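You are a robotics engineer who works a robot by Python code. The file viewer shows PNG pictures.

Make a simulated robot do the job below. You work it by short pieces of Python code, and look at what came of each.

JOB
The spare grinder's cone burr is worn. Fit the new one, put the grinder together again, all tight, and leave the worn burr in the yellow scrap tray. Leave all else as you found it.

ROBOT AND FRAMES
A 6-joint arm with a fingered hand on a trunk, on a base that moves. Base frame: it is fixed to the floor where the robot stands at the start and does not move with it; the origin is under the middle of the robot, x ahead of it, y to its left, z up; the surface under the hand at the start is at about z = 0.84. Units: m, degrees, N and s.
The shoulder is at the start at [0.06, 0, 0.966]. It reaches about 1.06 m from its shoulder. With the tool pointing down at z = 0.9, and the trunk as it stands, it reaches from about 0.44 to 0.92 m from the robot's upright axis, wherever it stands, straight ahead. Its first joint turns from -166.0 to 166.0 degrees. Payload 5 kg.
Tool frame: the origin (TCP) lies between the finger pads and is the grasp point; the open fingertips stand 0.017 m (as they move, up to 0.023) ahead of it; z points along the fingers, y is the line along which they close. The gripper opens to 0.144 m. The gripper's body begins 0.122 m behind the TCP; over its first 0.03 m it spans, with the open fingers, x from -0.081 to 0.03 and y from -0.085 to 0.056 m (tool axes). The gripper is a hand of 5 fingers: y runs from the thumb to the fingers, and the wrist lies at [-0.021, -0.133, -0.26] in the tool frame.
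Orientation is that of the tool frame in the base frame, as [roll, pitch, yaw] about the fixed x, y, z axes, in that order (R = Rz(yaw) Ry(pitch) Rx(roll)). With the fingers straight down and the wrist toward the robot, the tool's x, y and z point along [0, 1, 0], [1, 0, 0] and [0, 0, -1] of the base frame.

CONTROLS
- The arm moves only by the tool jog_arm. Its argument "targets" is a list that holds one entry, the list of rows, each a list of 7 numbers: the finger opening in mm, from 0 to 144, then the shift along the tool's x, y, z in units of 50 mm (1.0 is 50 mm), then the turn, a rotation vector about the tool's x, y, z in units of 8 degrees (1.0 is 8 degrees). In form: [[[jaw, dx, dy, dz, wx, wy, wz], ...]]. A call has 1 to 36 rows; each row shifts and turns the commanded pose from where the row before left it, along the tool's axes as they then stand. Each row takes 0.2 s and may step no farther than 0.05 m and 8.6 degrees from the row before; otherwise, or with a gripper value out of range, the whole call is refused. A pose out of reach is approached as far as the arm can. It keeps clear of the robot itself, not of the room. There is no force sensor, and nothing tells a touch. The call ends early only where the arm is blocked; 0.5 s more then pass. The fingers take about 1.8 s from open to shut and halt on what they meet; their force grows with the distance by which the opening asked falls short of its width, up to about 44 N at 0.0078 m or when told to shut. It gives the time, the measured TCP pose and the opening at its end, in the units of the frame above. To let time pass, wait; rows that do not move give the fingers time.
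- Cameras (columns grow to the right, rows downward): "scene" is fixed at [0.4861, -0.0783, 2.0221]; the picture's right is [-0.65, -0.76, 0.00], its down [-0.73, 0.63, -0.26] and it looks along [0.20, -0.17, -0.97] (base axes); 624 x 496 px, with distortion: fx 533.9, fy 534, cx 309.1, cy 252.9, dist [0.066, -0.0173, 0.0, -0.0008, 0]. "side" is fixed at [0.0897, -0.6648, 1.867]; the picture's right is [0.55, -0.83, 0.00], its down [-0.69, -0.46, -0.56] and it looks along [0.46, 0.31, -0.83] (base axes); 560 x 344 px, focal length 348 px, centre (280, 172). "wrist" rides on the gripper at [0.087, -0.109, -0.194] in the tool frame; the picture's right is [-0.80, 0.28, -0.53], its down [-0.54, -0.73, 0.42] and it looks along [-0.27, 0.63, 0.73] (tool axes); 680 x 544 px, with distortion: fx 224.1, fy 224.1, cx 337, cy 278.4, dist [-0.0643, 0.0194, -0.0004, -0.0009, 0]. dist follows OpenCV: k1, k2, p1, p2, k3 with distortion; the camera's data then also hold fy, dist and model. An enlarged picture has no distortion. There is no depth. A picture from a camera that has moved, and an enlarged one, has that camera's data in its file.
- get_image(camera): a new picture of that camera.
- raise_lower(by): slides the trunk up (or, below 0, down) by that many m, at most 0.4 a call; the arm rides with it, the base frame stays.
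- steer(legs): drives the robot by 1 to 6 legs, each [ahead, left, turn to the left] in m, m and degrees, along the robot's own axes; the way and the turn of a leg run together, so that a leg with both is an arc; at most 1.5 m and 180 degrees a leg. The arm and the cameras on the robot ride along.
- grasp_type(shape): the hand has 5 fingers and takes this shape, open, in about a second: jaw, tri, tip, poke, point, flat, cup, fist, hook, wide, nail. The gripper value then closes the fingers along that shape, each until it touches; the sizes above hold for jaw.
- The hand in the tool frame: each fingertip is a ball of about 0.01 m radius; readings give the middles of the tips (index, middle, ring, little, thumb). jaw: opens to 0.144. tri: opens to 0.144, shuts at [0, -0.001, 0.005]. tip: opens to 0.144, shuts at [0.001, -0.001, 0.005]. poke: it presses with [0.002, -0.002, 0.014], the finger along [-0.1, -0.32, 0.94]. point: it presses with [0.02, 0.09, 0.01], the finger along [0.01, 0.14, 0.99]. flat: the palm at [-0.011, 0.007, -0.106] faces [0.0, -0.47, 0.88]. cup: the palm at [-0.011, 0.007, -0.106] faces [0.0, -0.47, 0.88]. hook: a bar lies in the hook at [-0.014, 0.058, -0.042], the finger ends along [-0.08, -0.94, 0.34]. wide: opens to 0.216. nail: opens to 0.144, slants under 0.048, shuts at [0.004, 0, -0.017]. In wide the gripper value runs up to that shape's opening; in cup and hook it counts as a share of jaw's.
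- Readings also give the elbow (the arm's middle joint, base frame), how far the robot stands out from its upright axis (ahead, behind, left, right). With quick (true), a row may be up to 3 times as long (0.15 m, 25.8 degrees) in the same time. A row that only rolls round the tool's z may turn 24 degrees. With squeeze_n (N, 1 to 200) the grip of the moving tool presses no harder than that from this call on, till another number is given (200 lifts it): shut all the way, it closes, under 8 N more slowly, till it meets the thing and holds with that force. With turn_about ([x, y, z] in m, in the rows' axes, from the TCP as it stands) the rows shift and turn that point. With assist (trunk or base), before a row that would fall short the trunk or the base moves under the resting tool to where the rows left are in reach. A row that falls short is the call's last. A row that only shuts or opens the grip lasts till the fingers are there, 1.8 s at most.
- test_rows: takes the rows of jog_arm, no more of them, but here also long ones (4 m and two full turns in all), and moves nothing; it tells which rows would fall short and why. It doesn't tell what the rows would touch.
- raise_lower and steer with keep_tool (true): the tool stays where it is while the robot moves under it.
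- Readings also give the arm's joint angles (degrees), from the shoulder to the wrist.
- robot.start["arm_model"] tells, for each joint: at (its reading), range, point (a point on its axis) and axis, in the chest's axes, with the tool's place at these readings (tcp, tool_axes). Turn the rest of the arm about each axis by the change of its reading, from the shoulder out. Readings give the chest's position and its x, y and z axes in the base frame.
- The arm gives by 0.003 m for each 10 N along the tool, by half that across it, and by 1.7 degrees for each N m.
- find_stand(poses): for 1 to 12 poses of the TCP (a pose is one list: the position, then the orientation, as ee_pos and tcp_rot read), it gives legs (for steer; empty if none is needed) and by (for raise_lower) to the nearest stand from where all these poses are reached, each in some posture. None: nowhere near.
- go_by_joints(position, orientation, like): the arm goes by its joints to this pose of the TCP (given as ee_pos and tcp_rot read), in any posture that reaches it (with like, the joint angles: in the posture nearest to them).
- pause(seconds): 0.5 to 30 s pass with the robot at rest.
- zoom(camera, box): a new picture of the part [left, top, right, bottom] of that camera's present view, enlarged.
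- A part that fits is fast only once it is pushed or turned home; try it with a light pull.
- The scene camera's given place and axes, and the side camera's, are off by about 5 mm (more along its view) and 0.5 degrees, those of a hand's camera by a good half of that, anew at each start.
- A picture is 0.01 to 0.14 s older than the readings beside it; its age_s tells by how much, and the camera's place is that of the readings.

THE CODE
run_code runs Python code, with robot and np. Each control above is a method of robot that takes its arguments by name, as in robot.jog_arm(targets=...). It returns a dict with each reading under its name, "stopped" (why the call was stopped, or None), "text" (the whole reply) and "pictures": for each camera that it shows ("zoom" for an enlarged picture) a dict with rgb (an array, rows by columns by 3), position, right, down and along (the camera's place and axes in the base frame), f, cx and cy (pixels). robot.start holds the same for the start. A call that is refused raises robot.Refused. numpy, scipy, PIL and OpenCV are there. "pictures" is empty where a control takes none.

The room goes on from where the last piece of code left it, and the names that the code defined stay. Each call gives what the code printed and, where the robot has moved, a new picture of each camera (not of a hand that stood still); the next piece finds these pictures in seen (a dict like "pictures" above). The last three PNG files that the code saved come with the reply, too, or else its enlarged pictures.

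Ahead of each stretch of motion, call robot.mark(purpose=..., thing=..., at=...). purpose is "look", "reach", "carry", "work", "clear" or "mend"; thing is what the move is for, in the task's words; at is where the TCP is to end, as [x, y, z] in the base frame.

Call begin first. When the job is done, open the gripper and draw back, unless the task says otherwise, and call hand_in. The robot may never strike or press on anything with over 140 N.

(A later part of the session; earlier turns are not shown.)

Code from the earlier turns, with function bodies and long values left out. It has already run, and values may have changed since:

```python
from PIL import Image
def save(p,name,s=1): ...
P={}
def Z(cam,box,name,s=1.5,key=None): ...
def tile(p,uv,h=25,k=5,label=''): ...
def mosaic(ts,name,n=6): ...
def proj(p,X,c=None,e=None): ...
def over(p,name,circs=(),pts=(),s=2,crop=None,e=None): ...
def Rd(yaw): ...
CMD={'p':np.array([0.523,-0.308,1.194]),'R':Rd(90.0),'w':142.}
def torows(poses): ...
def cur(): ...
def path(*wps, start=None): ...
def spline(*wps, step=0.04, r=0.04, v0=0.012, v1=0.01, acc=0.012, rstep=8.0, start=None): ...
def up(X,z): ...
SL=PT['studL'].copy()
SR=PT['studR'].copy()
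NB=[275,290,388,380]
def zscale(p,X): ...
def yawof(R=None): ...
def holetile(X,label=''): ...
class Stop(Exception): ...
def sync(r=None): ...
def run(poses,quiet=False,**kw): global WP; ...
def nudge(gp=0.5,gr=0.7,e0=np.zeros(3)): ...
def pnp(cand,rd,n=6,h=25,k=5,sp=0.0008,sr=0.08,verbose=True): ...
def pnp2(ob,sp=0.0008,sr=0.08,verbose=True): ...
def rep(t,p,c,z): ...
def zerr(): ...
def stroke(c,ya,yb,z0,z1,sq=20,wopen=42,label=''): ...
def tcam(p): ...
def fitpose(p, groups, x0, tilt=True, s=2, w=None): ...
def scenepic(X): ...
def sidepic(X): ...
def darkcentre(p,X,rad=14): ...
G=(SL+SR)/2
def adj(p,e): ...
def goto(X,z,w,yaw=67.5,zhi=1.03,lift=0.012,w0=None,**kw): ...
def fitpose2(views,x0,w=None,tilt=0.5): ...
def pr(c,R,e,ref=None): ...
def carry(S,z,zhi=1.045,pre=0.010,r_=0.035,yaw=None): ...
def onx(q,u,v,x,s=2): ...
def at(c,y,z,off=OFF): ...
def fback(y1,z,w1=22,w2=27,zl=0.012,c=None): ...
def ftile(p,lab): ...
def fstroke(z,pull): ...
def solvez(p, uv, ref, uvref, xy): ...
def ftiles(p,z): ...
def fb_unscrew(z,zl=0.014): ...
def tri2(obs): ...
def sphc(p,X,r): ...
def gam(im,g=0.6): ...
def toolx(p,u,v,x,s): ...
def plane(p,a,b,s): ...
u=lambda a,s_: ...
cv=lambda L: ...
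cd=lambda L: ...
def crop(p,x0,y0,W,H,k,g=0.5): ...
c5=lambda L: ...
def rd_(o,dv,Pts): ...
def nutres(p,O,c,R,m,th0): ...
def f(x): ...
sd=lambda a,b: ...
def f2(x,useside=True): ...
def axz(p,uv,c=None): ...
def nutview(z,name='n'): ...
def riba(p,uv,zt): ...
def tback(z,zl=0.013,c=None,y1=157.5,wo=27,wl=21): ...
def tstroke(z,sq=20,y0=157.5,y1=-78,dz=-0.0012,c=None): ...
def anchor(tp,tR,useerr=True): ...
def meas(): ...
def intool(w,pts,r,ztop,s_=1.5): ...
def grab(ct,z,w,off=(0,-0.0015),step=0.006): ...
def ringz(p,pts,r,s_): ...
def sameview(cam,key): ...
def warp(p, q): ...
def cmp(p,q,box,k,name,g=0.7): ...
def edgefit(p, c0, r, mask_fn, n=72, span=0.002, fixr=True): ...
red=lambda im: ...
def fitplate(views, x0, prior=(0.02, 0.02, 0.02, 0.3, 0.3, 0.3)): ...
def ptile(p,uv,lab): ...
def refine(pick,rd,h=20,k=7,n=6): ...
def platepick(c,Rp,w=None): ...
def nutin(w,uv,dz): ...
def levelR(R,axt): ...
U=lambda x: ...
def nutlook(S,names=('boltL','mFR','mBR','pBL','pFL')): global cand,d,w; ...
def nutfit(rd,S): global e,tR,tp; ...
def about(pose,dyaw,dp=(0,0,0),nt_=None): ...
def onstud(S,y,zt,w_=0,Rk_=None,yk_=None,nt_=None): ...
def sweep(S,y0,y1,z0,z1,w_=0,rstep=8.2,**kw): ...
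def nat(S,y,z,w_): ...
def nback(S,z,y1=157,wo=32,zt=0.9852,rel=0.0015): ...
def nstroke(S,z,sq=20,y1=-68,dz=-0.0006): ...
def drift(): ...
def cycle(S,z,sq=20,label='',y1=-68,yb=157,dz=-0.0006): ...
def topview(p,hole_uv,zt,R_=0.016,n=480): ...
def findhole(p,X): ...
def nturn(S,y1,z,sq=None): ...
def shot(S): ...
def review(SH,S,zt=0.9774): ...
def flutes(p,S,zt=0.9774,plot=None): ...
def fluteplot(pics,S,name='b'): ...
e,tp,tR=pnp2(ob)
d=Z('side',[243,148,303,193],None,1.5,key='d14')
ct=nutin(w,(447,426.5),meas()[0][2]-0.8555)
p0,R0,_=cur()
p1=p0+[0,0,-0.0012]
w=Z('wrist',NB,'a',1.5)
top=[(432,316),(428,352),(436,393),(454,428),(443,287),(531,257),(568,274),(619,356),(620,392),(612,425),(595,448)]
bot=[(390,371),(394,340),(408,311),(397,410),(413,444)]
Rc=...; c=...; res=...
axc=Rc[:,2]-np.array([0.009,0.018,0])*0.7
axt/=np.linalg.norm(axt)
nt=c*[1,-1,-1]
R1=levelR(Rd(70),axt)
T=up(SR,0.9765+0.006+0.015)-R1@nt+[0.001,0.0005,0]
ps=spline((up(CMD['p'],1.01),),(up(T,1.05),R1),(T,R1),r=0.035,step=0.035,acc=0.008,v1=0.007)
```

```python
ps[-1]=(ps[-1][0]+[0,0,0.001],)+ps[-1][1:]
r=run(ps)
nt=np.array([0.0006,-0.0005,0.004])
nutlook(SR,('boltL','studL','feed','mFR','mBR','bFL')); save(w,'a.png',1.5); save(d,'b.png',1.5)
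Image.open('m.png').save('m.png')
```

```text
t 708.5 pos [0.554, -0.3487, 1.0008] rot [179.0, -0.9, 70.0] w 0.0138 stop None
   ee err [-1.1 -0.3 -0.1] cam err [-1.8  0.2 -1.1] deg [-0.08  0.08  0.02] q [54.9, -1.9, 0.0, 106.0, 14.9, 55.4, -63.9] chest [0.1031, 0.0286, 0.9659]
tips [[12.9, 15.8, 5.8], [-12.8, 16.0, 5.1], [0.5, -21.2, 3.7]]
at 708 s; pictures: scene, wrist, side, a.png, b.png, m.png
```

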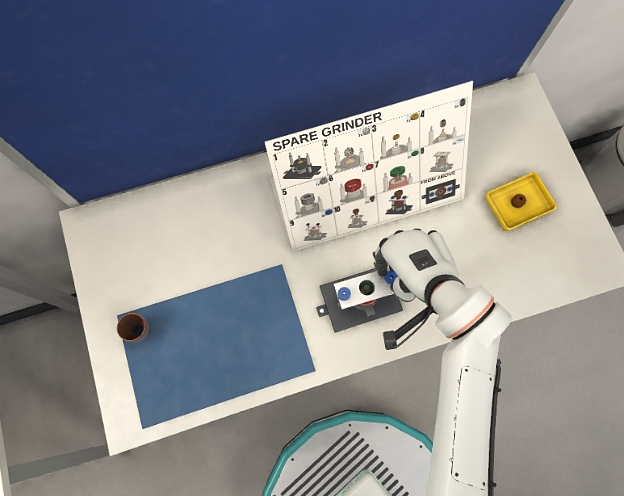

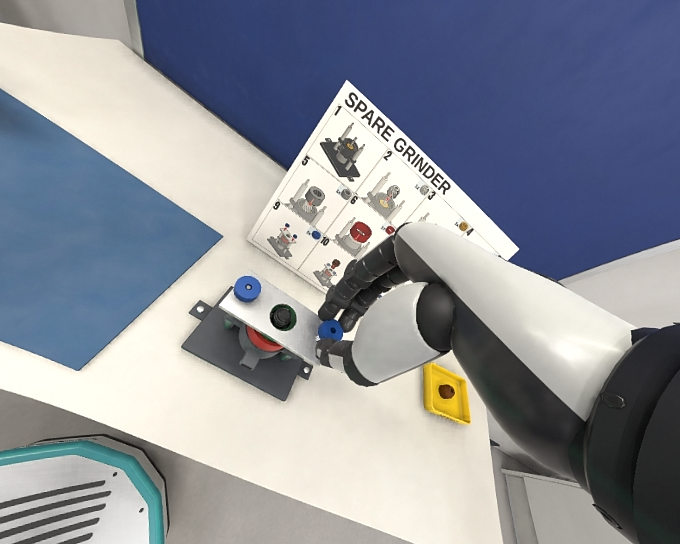

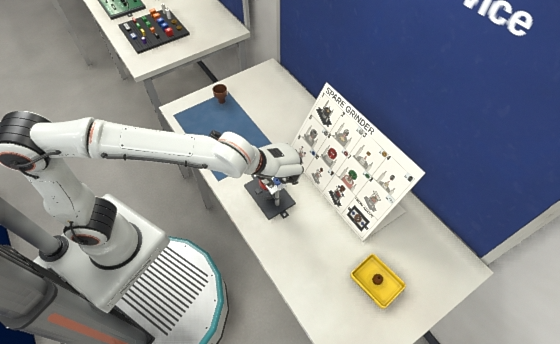

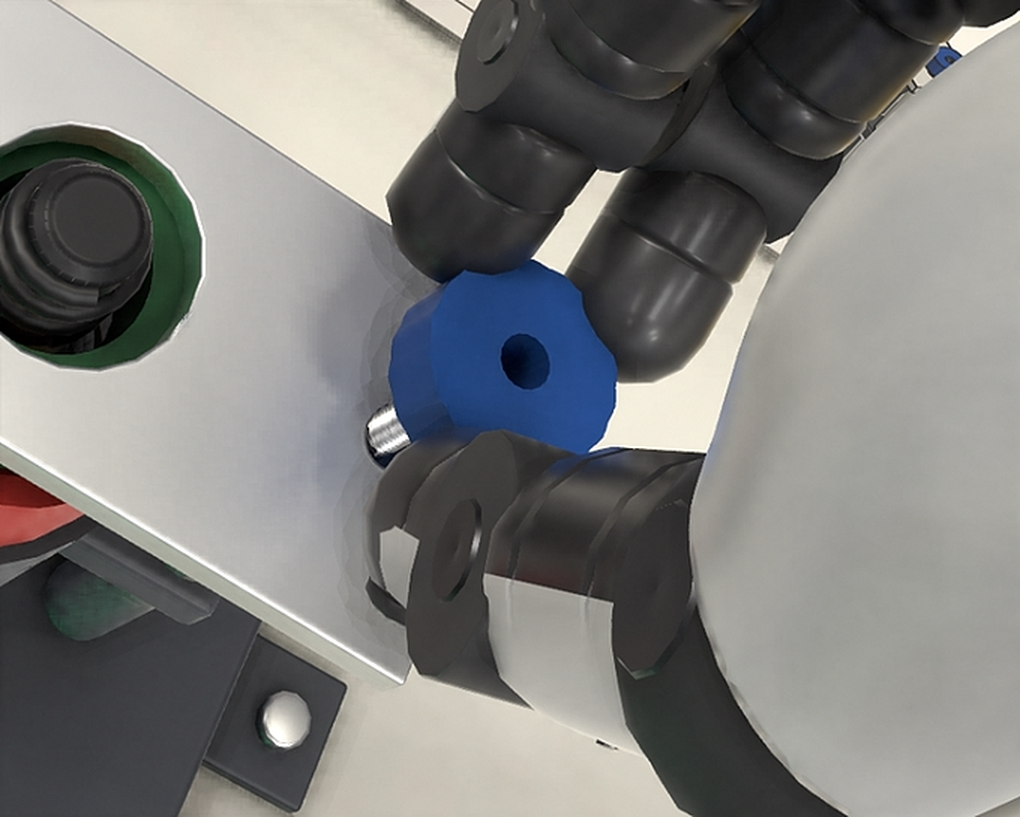

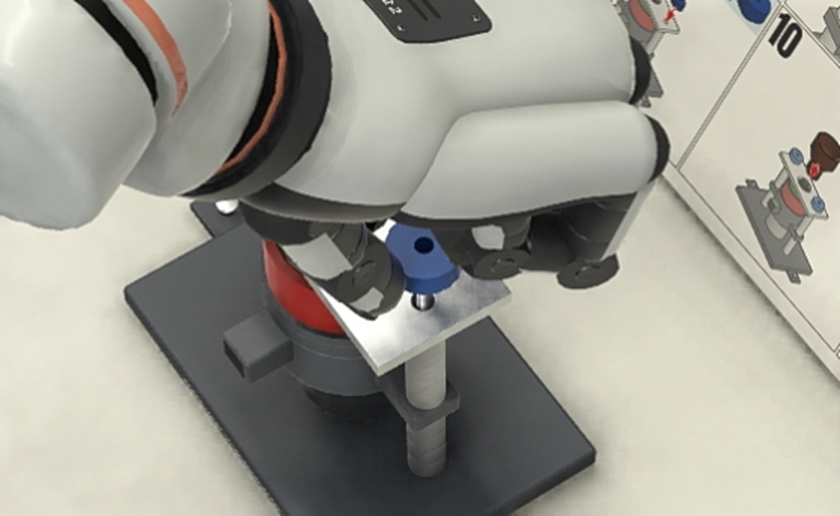

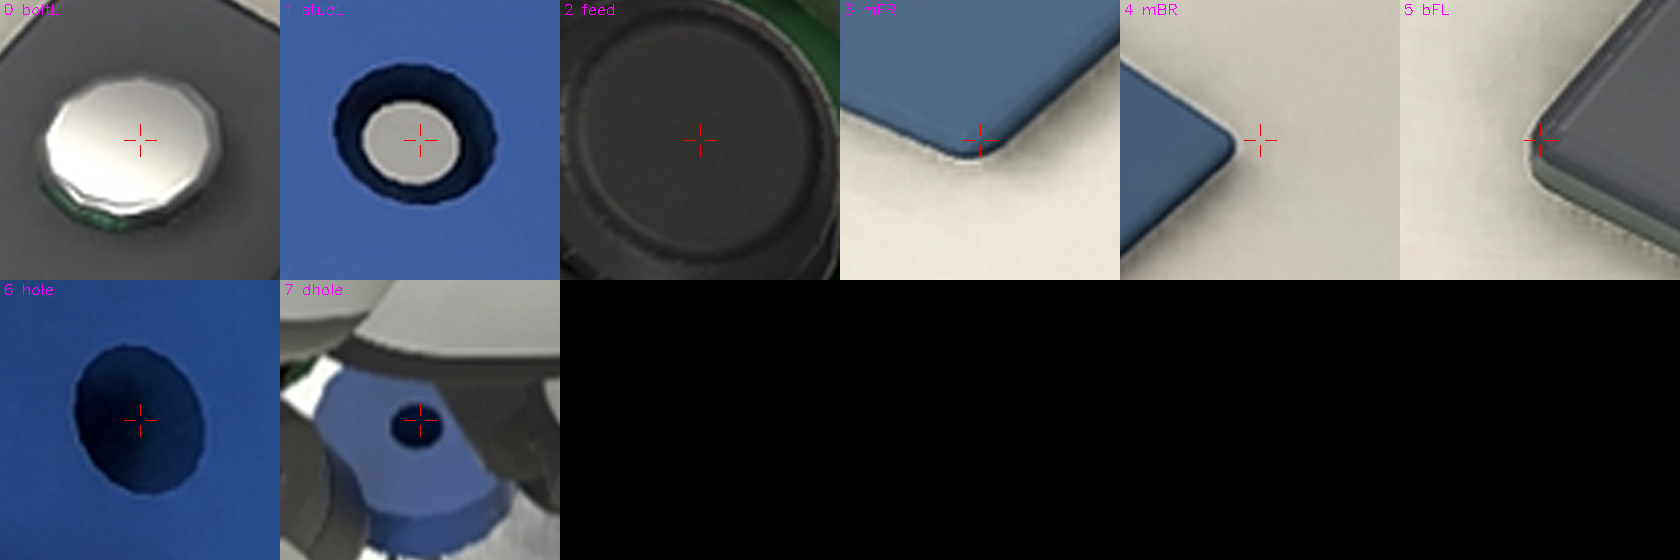

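```python
X,wa,uv=nutfit([(130,141),(411,142),(693,138),(972,164),(1241,147),None,(140,420),(417+3.9,426+0.4)],SR)
top=[(433,317),(429,352),(437,393),(454,428),(443,288),(531,260),(568,276),(616,358),(616,393),(608,426),(592,448)]
bot=[(388,371),(392,340),(407,311),(395,410),(412,443)]
hq=(uv[-2]+0.5)*1.5-0.5; dq=(uv[-1]+0.5)*1.5-0.5
c,Rc,res=fitpose2([(wa,1.5,[(0.0131,0,top),(0.0131,-0.009,bot),(0,0,[hq]*3)]),(d,1.5,[(0,0,[dq]*3)])],X)
print(c,Rc[:,2],res,((c+Rc@[0,0,-0.015])-up(SR,0.9765))*1000)
over(wa,'a',circs=[(up(SR,0.9623),0.003),(up(SR,0.967),0.003),(up(SR,0.9765),0.003),(c+Rc@[0,0,-0.015],0.0032,Rc)],s=4,crop=(800,600,1800,1400))
s=scenepic(up(SR,0.99)); q=proj(s,c); q0=proj(s,up(SR,0.9765))
mosaic([tile(s,q,45,5,'nut'),tile(P['s14'],proj(P['s14'],up(SR,0.9765)),45,5,'stud')],'b.png')
```

```text
pnp res 1.94 e [-0.09  0.17  0.19] [ 0.01 -0.08 -0.27] tool [ 0.5529 -0.3484  1.0001] err [-2.19  0.04 -0.78] [-0.07 -0.   -0.25]
hole [ 0.553  -0.348   0.9955] [array([ 0.02, -0.05]), array([-0.22,  0.29])] off [-0.42 -0.73] in tool [ 0.32 -0.15  4.63]
[ 0.5531 -0.3479  0.9954] [-0.0168 -0.0114  0.9998] 0.3943100628783589 [-0.1213 -0.4696  3.9261]
at 708 s; pictures: a.png
```

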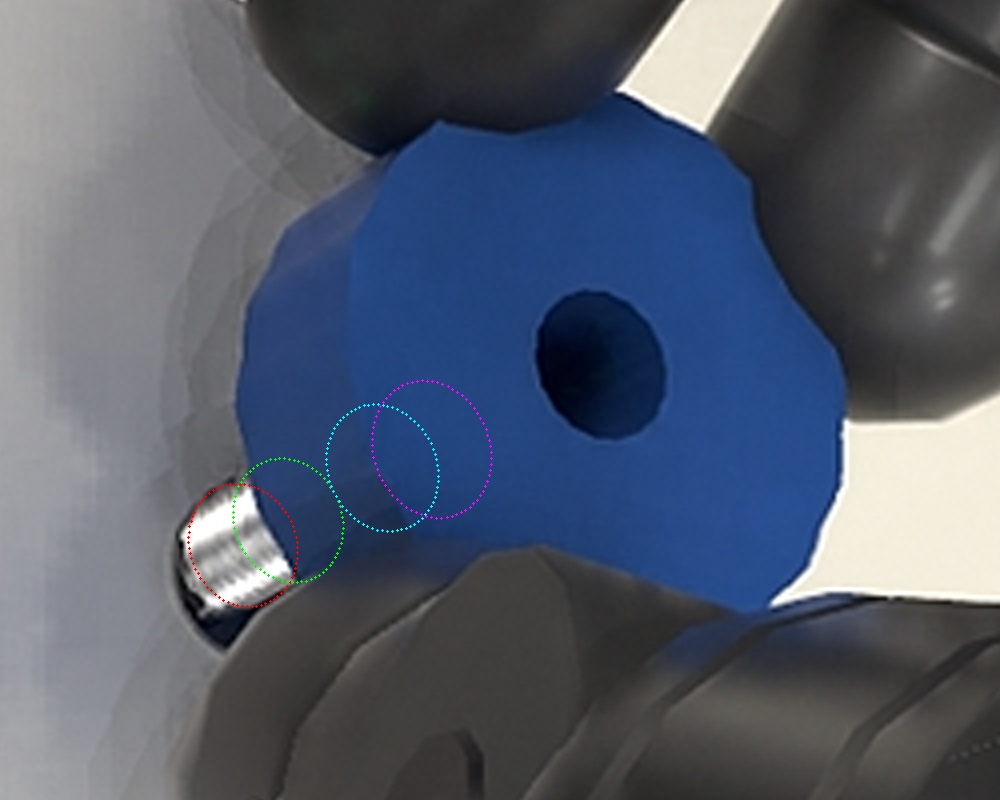

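```python
robot.mark(purpose="work",thing="second blue nut",at=[0.5535,-0.3473,0.985])
nt=np.array([0.0003,-0.00015,0.0046]); b=cur(); sh=np.array([0.0002,0.0005,0])
ps=[about(b,0,sh+[0,0,-0.0015]),about(b,0,sh+[0,0,-0.003]),about(b,2,sh+[0,0,-0.0042]),about(b,7,sh+[0,0,-0.0054]),about(b,13,sh+[0,0,-0.0066]),about(b,19,sh+[0,0,-0.0078])]
z0e=zerr(); r=run(ps); print(z0e,zerr())
nutlook(SR,('boltL','studL','feed','mFR','mBR','boltR')); save(w,'a.png',1.5)
```

```text
t 710.1 pos [0.5536, -0.349, 0.9943] rot [178.9, -0.9, 89.2] w 0.0134 stop None
   ee err [-1.9 -1.1  1.2] cam err [-0.   0.2  0.6] deg [-0.17  0.02  0.25] q [57.9, 4.6, 0.0, 99.8, 18.4, 69.7, -91.0] chest [0.1031, 0.0285, 0.9658]
tips [[12.7, 15.9, 6.5], [-12.8, 16.0, 5.1], [0.5, -21.2, 3.7]]
-0.0005523143654822992 0.0009811556536371327
at 710 s; pictures: scene, wrist, side, m.png, a.png
```

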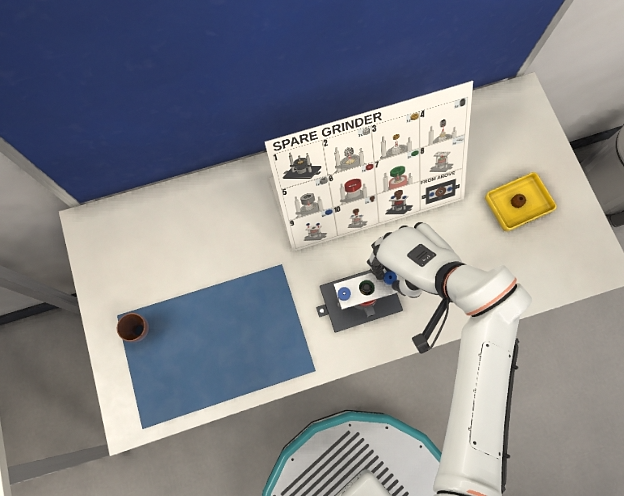

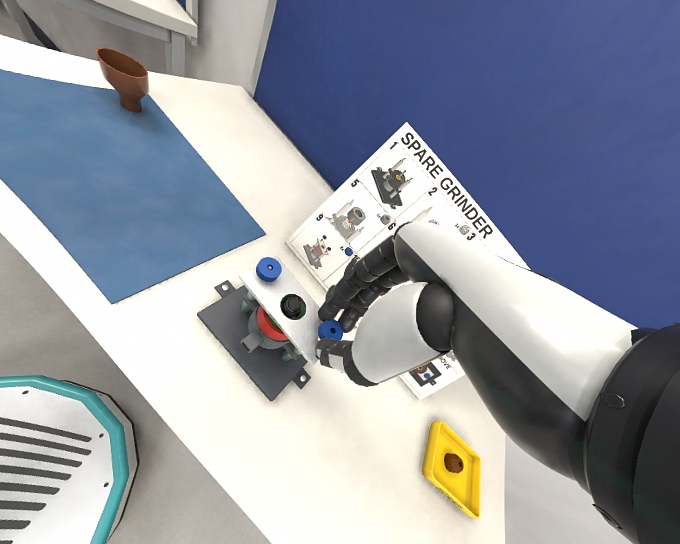

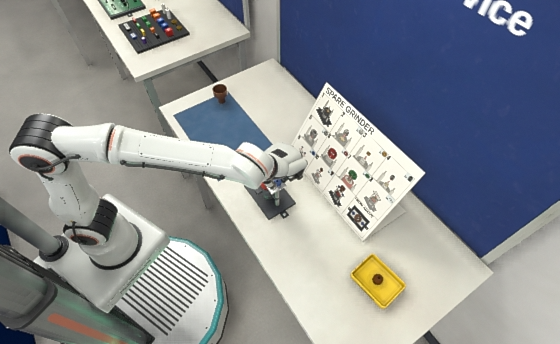

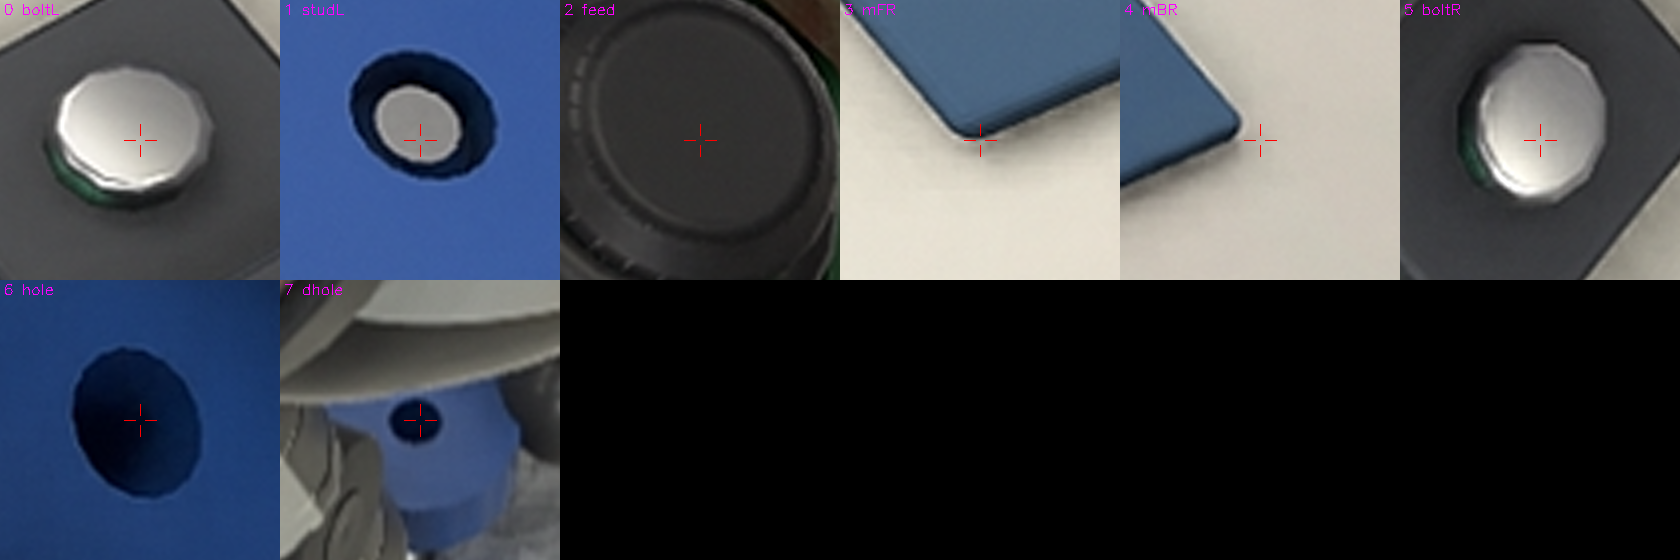

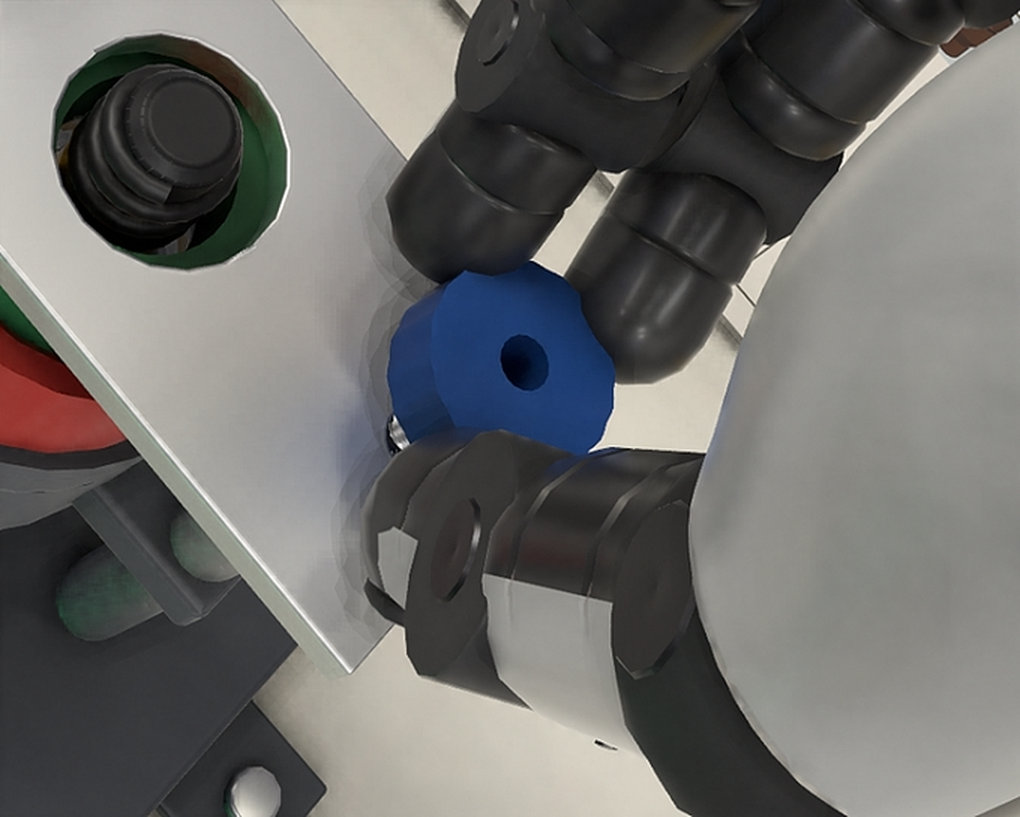

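```python
X,wa,uv=nutfit([(131,128),(418,124),(702,116),(971,143),(1246,126),(1543,121),(137,422),(416+3.9,421+0.4)],SR)
```

```text
pnp res 1.39 e [-0.59  0.27 -0.35] [-0.01 -0.02 -0.31] tool [ 0.5544 -0.3481  0.9934] err [-1.03 -0.12  0.29] [-0.18  0.   -0.06]
hole [ 0.5545 -0.3478  0.9883] [array([ 0.04, -0.09]), array([-0.3 ,  0.57])] off [ 1.03 -0.49] in tool [ 0.21 -0.06  5.03]
at 710 s; pictures: none, as the robot has not moved
```

```python
print('side',axz(d,uv[-1],SR),'wrist',axz(wa,uv[-2],SR),'raw wrist',axz(w,uv[-2],SR))
s=scenepic(up(SR,0.99))
mosaic([tile(s,proj(s,up(SR,0.9883)),45,5,'nut'),tile(P['s14'],proj(P['s14'],up(SR,0.9765)),45,5,'stud'),tile(d,proj(d,up(SR,0.9883)),45,5,'side')],'m.png')
over(wa,'a',circs=[(up(SR,0.9623),0.003),(up(SR,0.9883),0.0032),(up(G,0.9686),0.0062)],s=3,crop=(0,0,1400,1100))
```

```text
side (np.float64(0.9897500509294648), np.float64(1.133601880669338)) wrist (np.float64(0.9898718090361736), np.float64(0.2529347794828682)) raw wrist (np.float64(0.9909647778986413), np.float64(1.1417711858447472))
at 710 s; pictures: a.png
```

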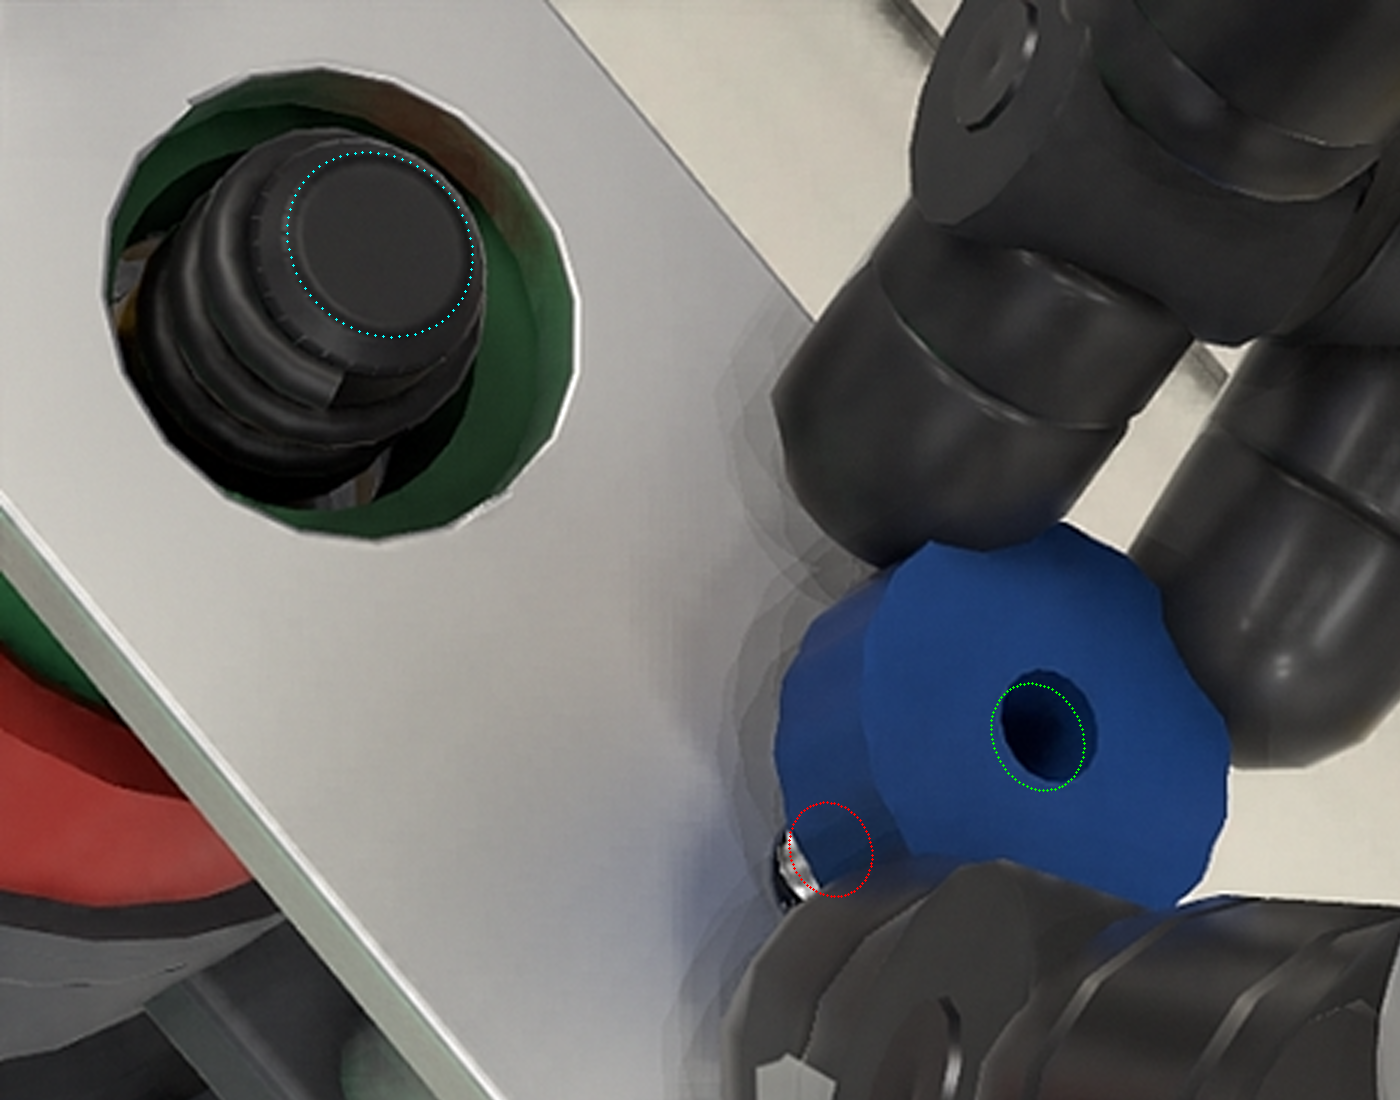

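```python
Rk=CMD['R'].copy(); anchor(tp-[0.0003,-0.0002,0],tR); CMD['R']=Rk; nt=np.array([0.0003,-0.0001,0.0047]); yk=yawof()
ps=sweep(SR,yk,150,0.9885,0.9795); ps2=sweep(SR,150,-68,0.9785,0.9777)
print(robot.test_rows(targets=[torows(ps+ps2)])['text'][:300], len(ps+ps2))
r=run(ps); print(zerr())
nutlook(SR,('boltL','studL','feed','mFR','boltR')); save(w,'a.png',1.5)
```

```text
every row is in reach
fingertips at the last pose, as now bent (base frame): [[0.543, -0.365, 0.977], [0.533, -0.342, 0.977], [0.547, -0.309, 1.074], [0.542, -0.293, 1.081], [0.572, -0.34, 0.978]] 35
t 712.0 pos [0.554, -0.3483, 0.986] rot [178.4, -0.6, 149.6] w 0.0138 stop None
   ee err [ 0.2 -1.6  1.5] cam err [ 0.6 -0.5 -0.3] deg [ 0.21 -0.6  -0.36] q [56.3, 28.2, 0.0, 69.5, -9.0, 124.1, -158.4] chest [0.1033, 0.0283, 0.9659]
tips [[13.2, 16.1, 5.7], [-12.9, 15.7, 4.4], [1.0, -19.8, 4.2]]
0.0008723990487483019
at 712 s; pictures: scene, wrist, side, m.png, a.png
```

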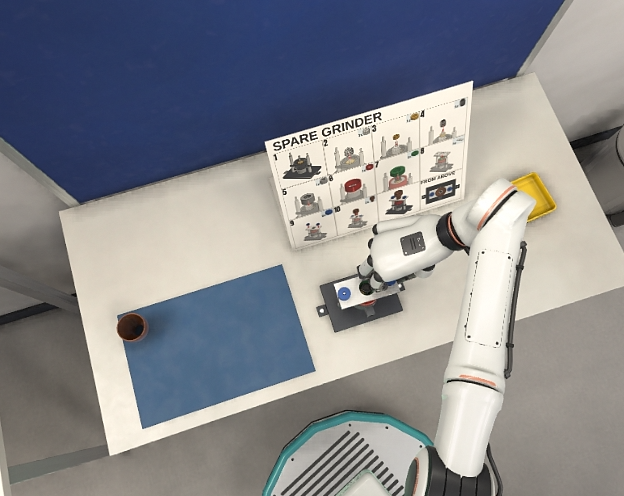

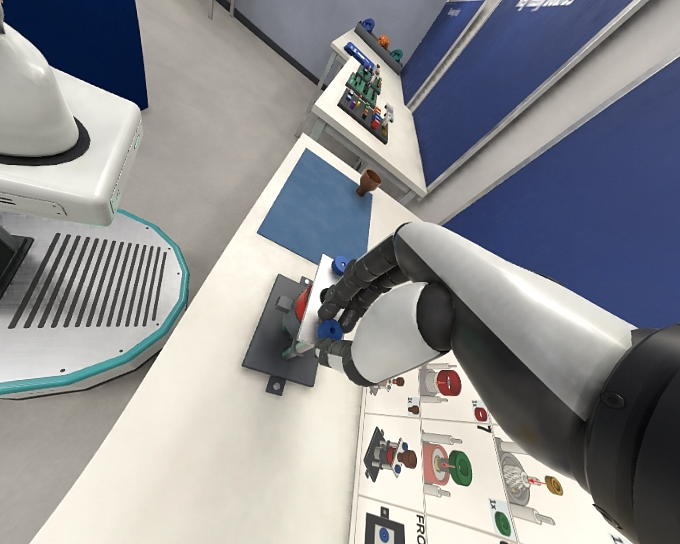

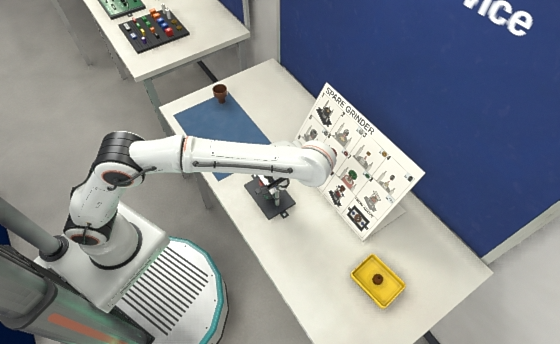

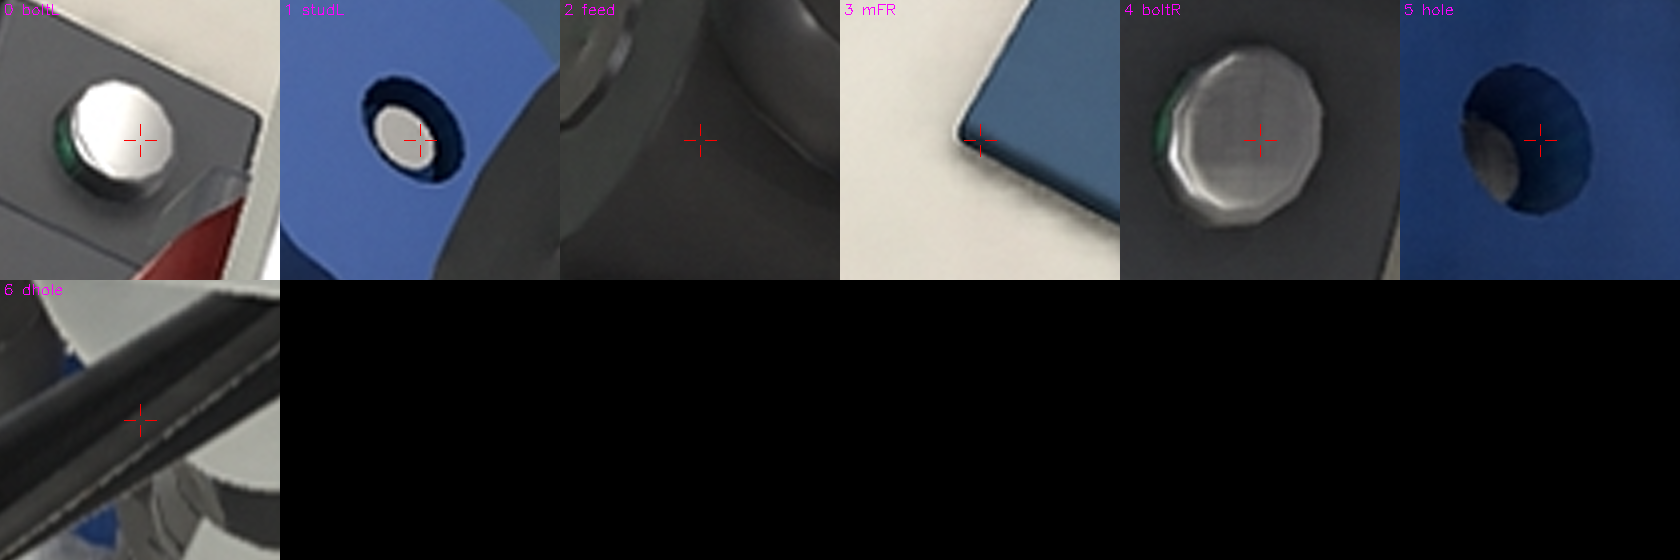

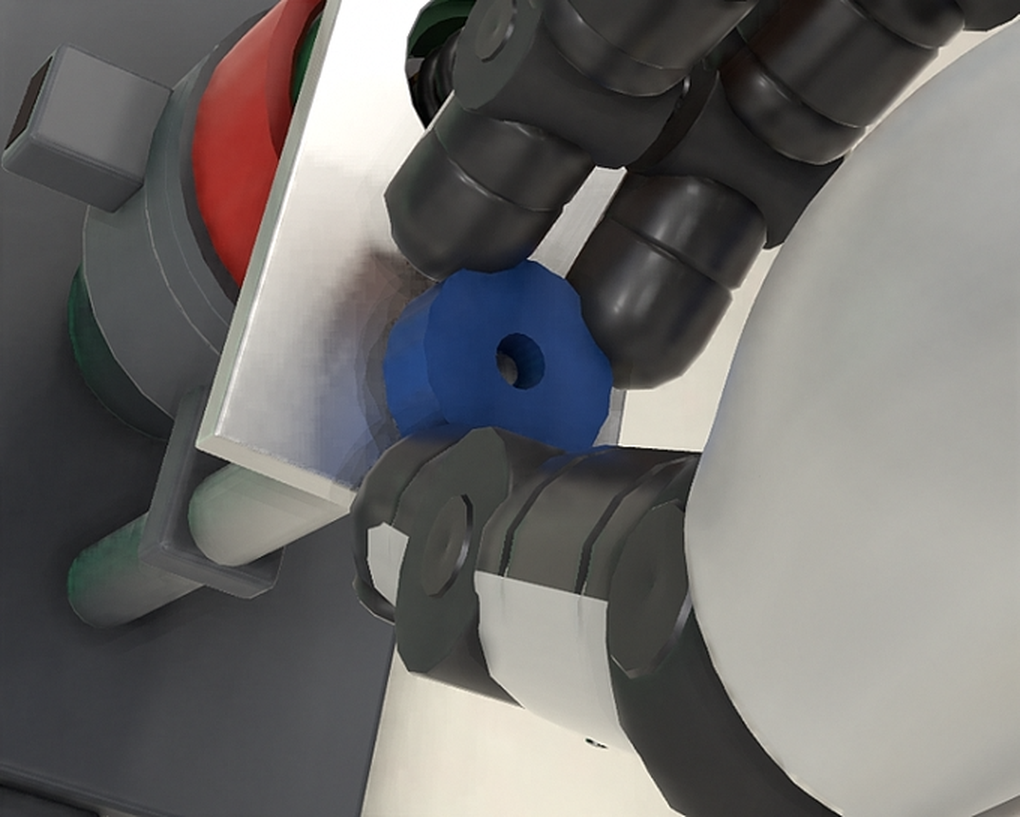

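```python
X,wa,uv=nutfit([(122,129),(405,137),None,(955,134),(1249,130),(1527,140),None],SR); print(axz(wa,uv[-2],SR))
ps=[onstud(SR,148,0.9786)]+sweep(SR,148,-69,0.9783,0.9776)
r=run(ps,squeeze_n=14); print(zerr())
t_,p_=holetile(up(SR,0.9765),'R1'); Image.fromarray(t_).save('b.png'); save(p_,'a.png',1.5)
```

```text
pnp res 1.76 e [-0.02  0.01  0.35] [-0.04 -0.08 -0.19] tool [ 0.5548 -0.3478  0.9846] err [ 0.99 -1.1   0.18] [ 0.17 -0.68 -0.55]
(np.float64(0.9802569067299177), np.float64(0.405530841543023))
t 718.0 pos [0.5537, -0.3488, 0.984] rot [178.7, -1.3, -68.8] w 0.0153 stop None
   ee err [ 0.5 -1.1  0.9] cam err [ 0.1  1.7 -0.9] deg [-0.18  0.08  0.18] q [30.8, 24.3, 0.0, 75.5, -77.6, 129.7, 80.8] chest [0.1036, 0.0286, 0.9659]
tips [[13.0, 13.7, 5.4], [-13.0, 15.9, 5.2], [0.1, -22.1, 3.8]]
0.0007781333023370617
at 718 s; pictures: scene, wrist, side, b.png, a.png
```

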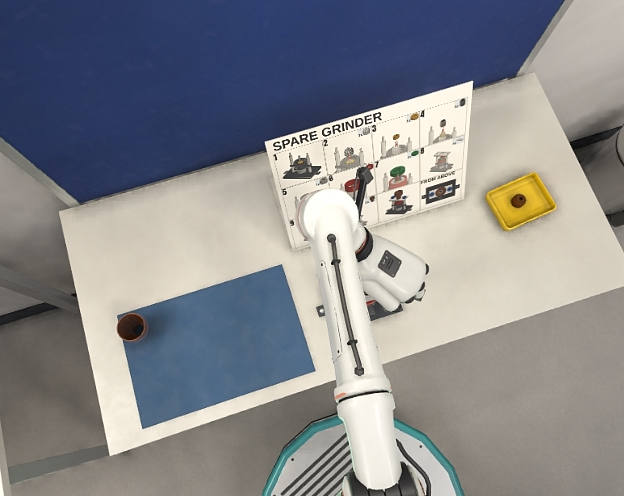

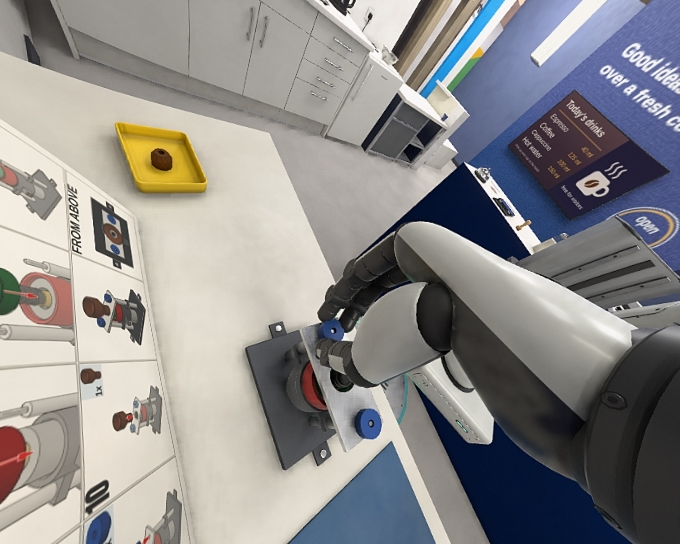

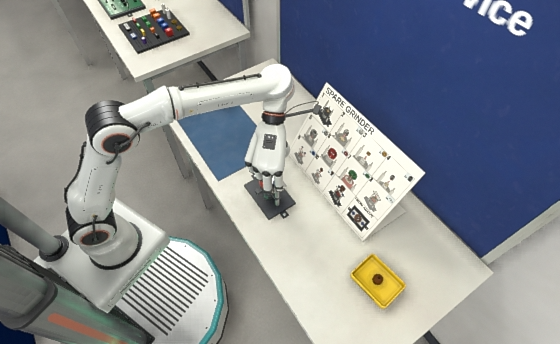

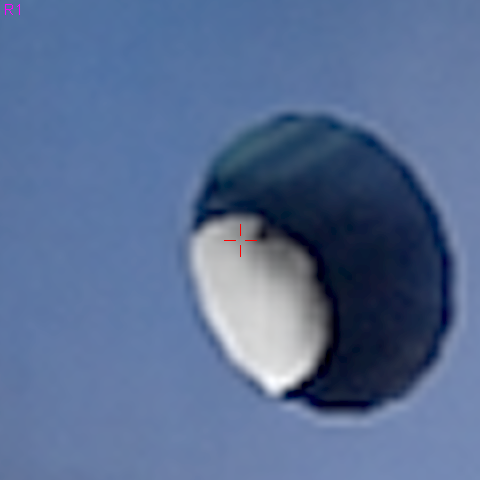

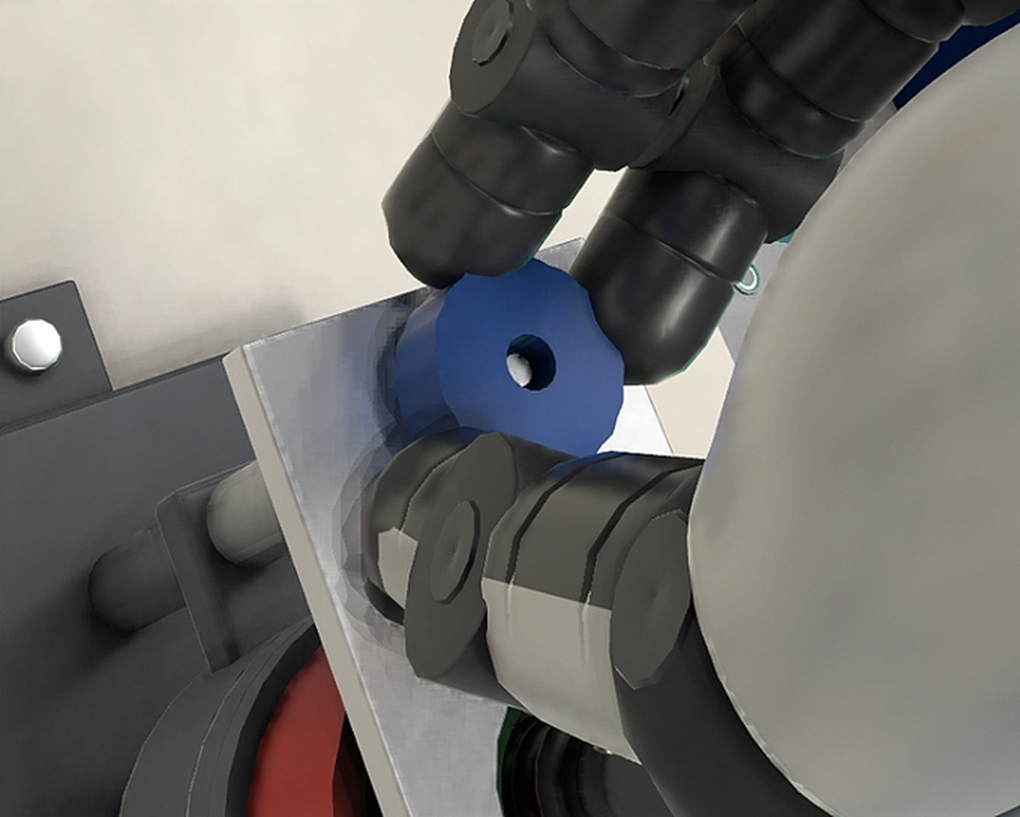

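```python
r=nback(SR,0.9830,y1=156); print('drift',(drift()*1000).round(1))
nutlook(SR,('boltL','studL','mFR','boltR')); save(w,'a.png',1.5)
```

```text
t 725.8 pos [0.5537, -0.3453, 0.9808] rot [179.8, -0.2, 155.8] w 0.0318 stop None
   ee err [ 0.2  0.3 -2.5] cam err [ 1.3  1.4 -2. ] deg [ 0.28  0.1  -0.25] q [55.0, 29.1, 0.0, 68.3, -13.3, 127.3, -164.6] chest [0.1034, 0.0282, 0.9658]
tips [[12.1, 26.6, 6.7], [-13.4, 25.9, 5.2], [0.5, -27.7, 4.5]]
drift [ 0.7  1.6 -1.9]
at 726 s; pictures: scene, wrist, side, m.png, a.png
```

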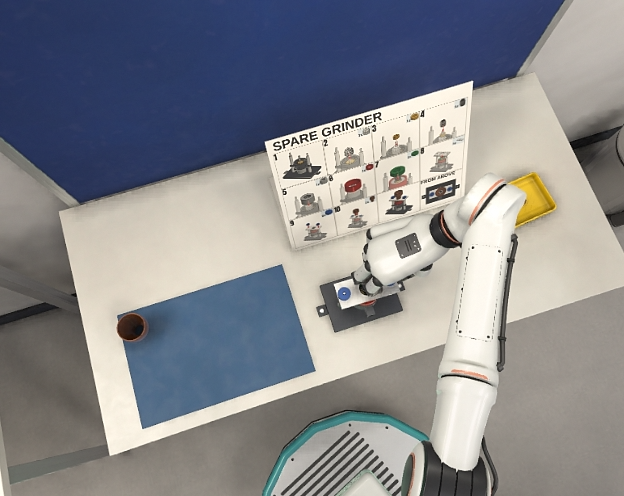

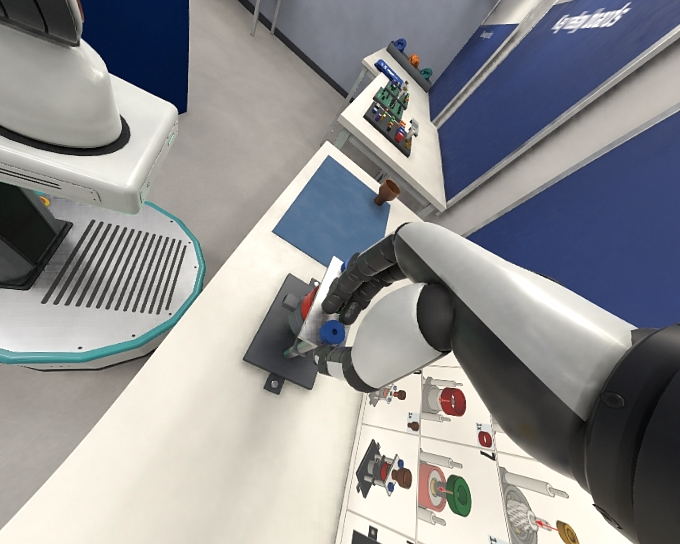

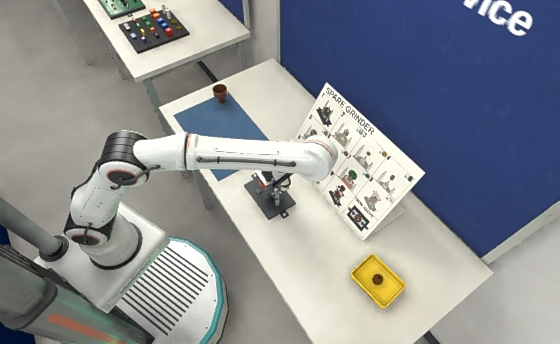

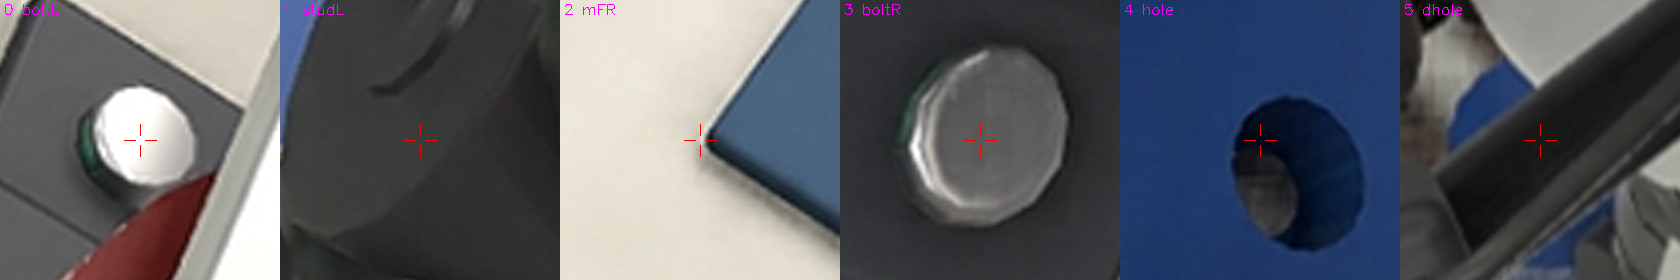

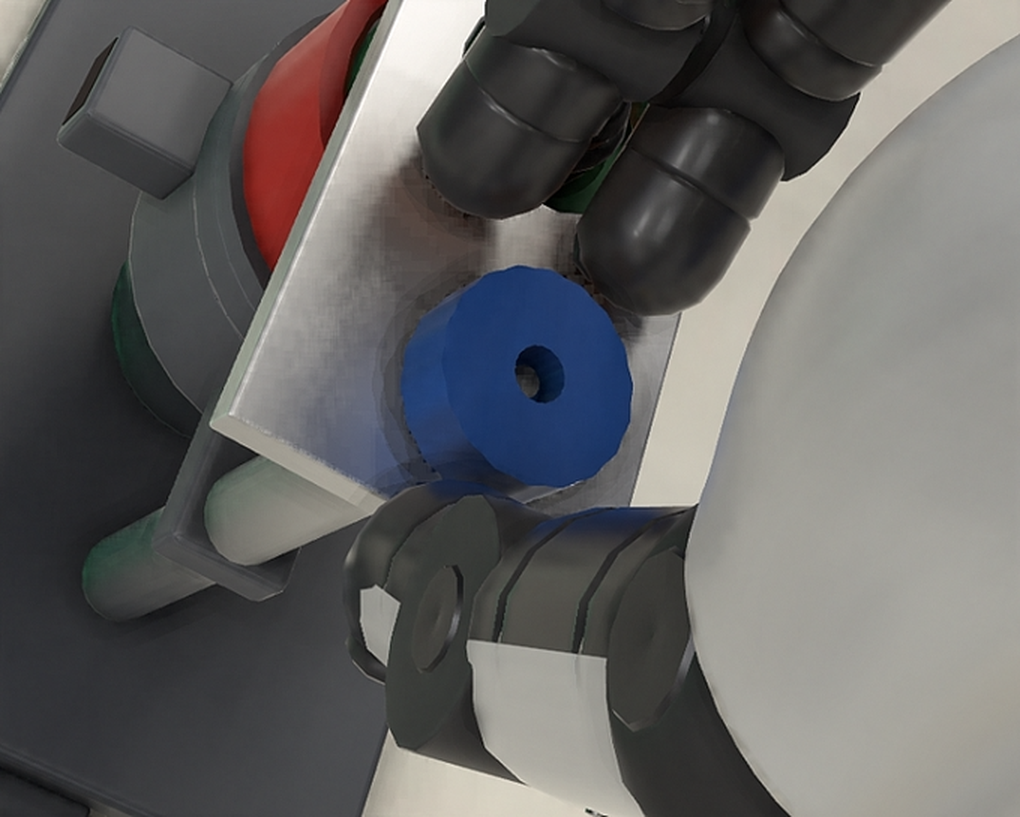

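```python
X,wa,uv=nutfit([(144,135),None,(704,141),(992,131),(1298,173),None],SR); print(axz(wa,uv[-2],SR))
anchor(tp,tR)
r=nstroke(SR,0.9830,sq=20,y1=-69); print('drift',(drift()*1000).round(1))
t_,p_=holetile(up(SR,0.9765),'R2'); Image.fromarray(t_).save('b.png'); save(p_,'a.png',1.5)
```

```text
pnp res 0.53 e [-0.54 -0.43  0.24] [ 0.01  0.03 -0.05] tool [ 0.5542 -0.3448  0.9815] err [ 0.71  0.85 -1.78] [ 0.3   0.12 -0.3 ]
(np.float64(0.980500217902482), np.float64(0.09350516133742545))
t 733.0 pos [0.5543, -0.351, 0.9836] rot [-180.0, -0.6, -68.6] w 0.0163 stop None
   ee err [ 1.6 -2.4  0.4] cam err [ 1.3 -0.4 -2. ] deg [-0.61 -0.27  0.2 ] q [31.5, 24.0, 0.0, 75.5, -75.8, 128.6, 80.6] chest [0.1031, 0.0288, 0.966]
tips [[12.3, 14.3, 4.8], [-13.4, 16.6, 4.5], [-0.6, -21.0, 3.1]]
drift [ 1.3 -2.1 -0. ]
at 733 s; pictures: scene, wrist, side, b.png, a.png
```

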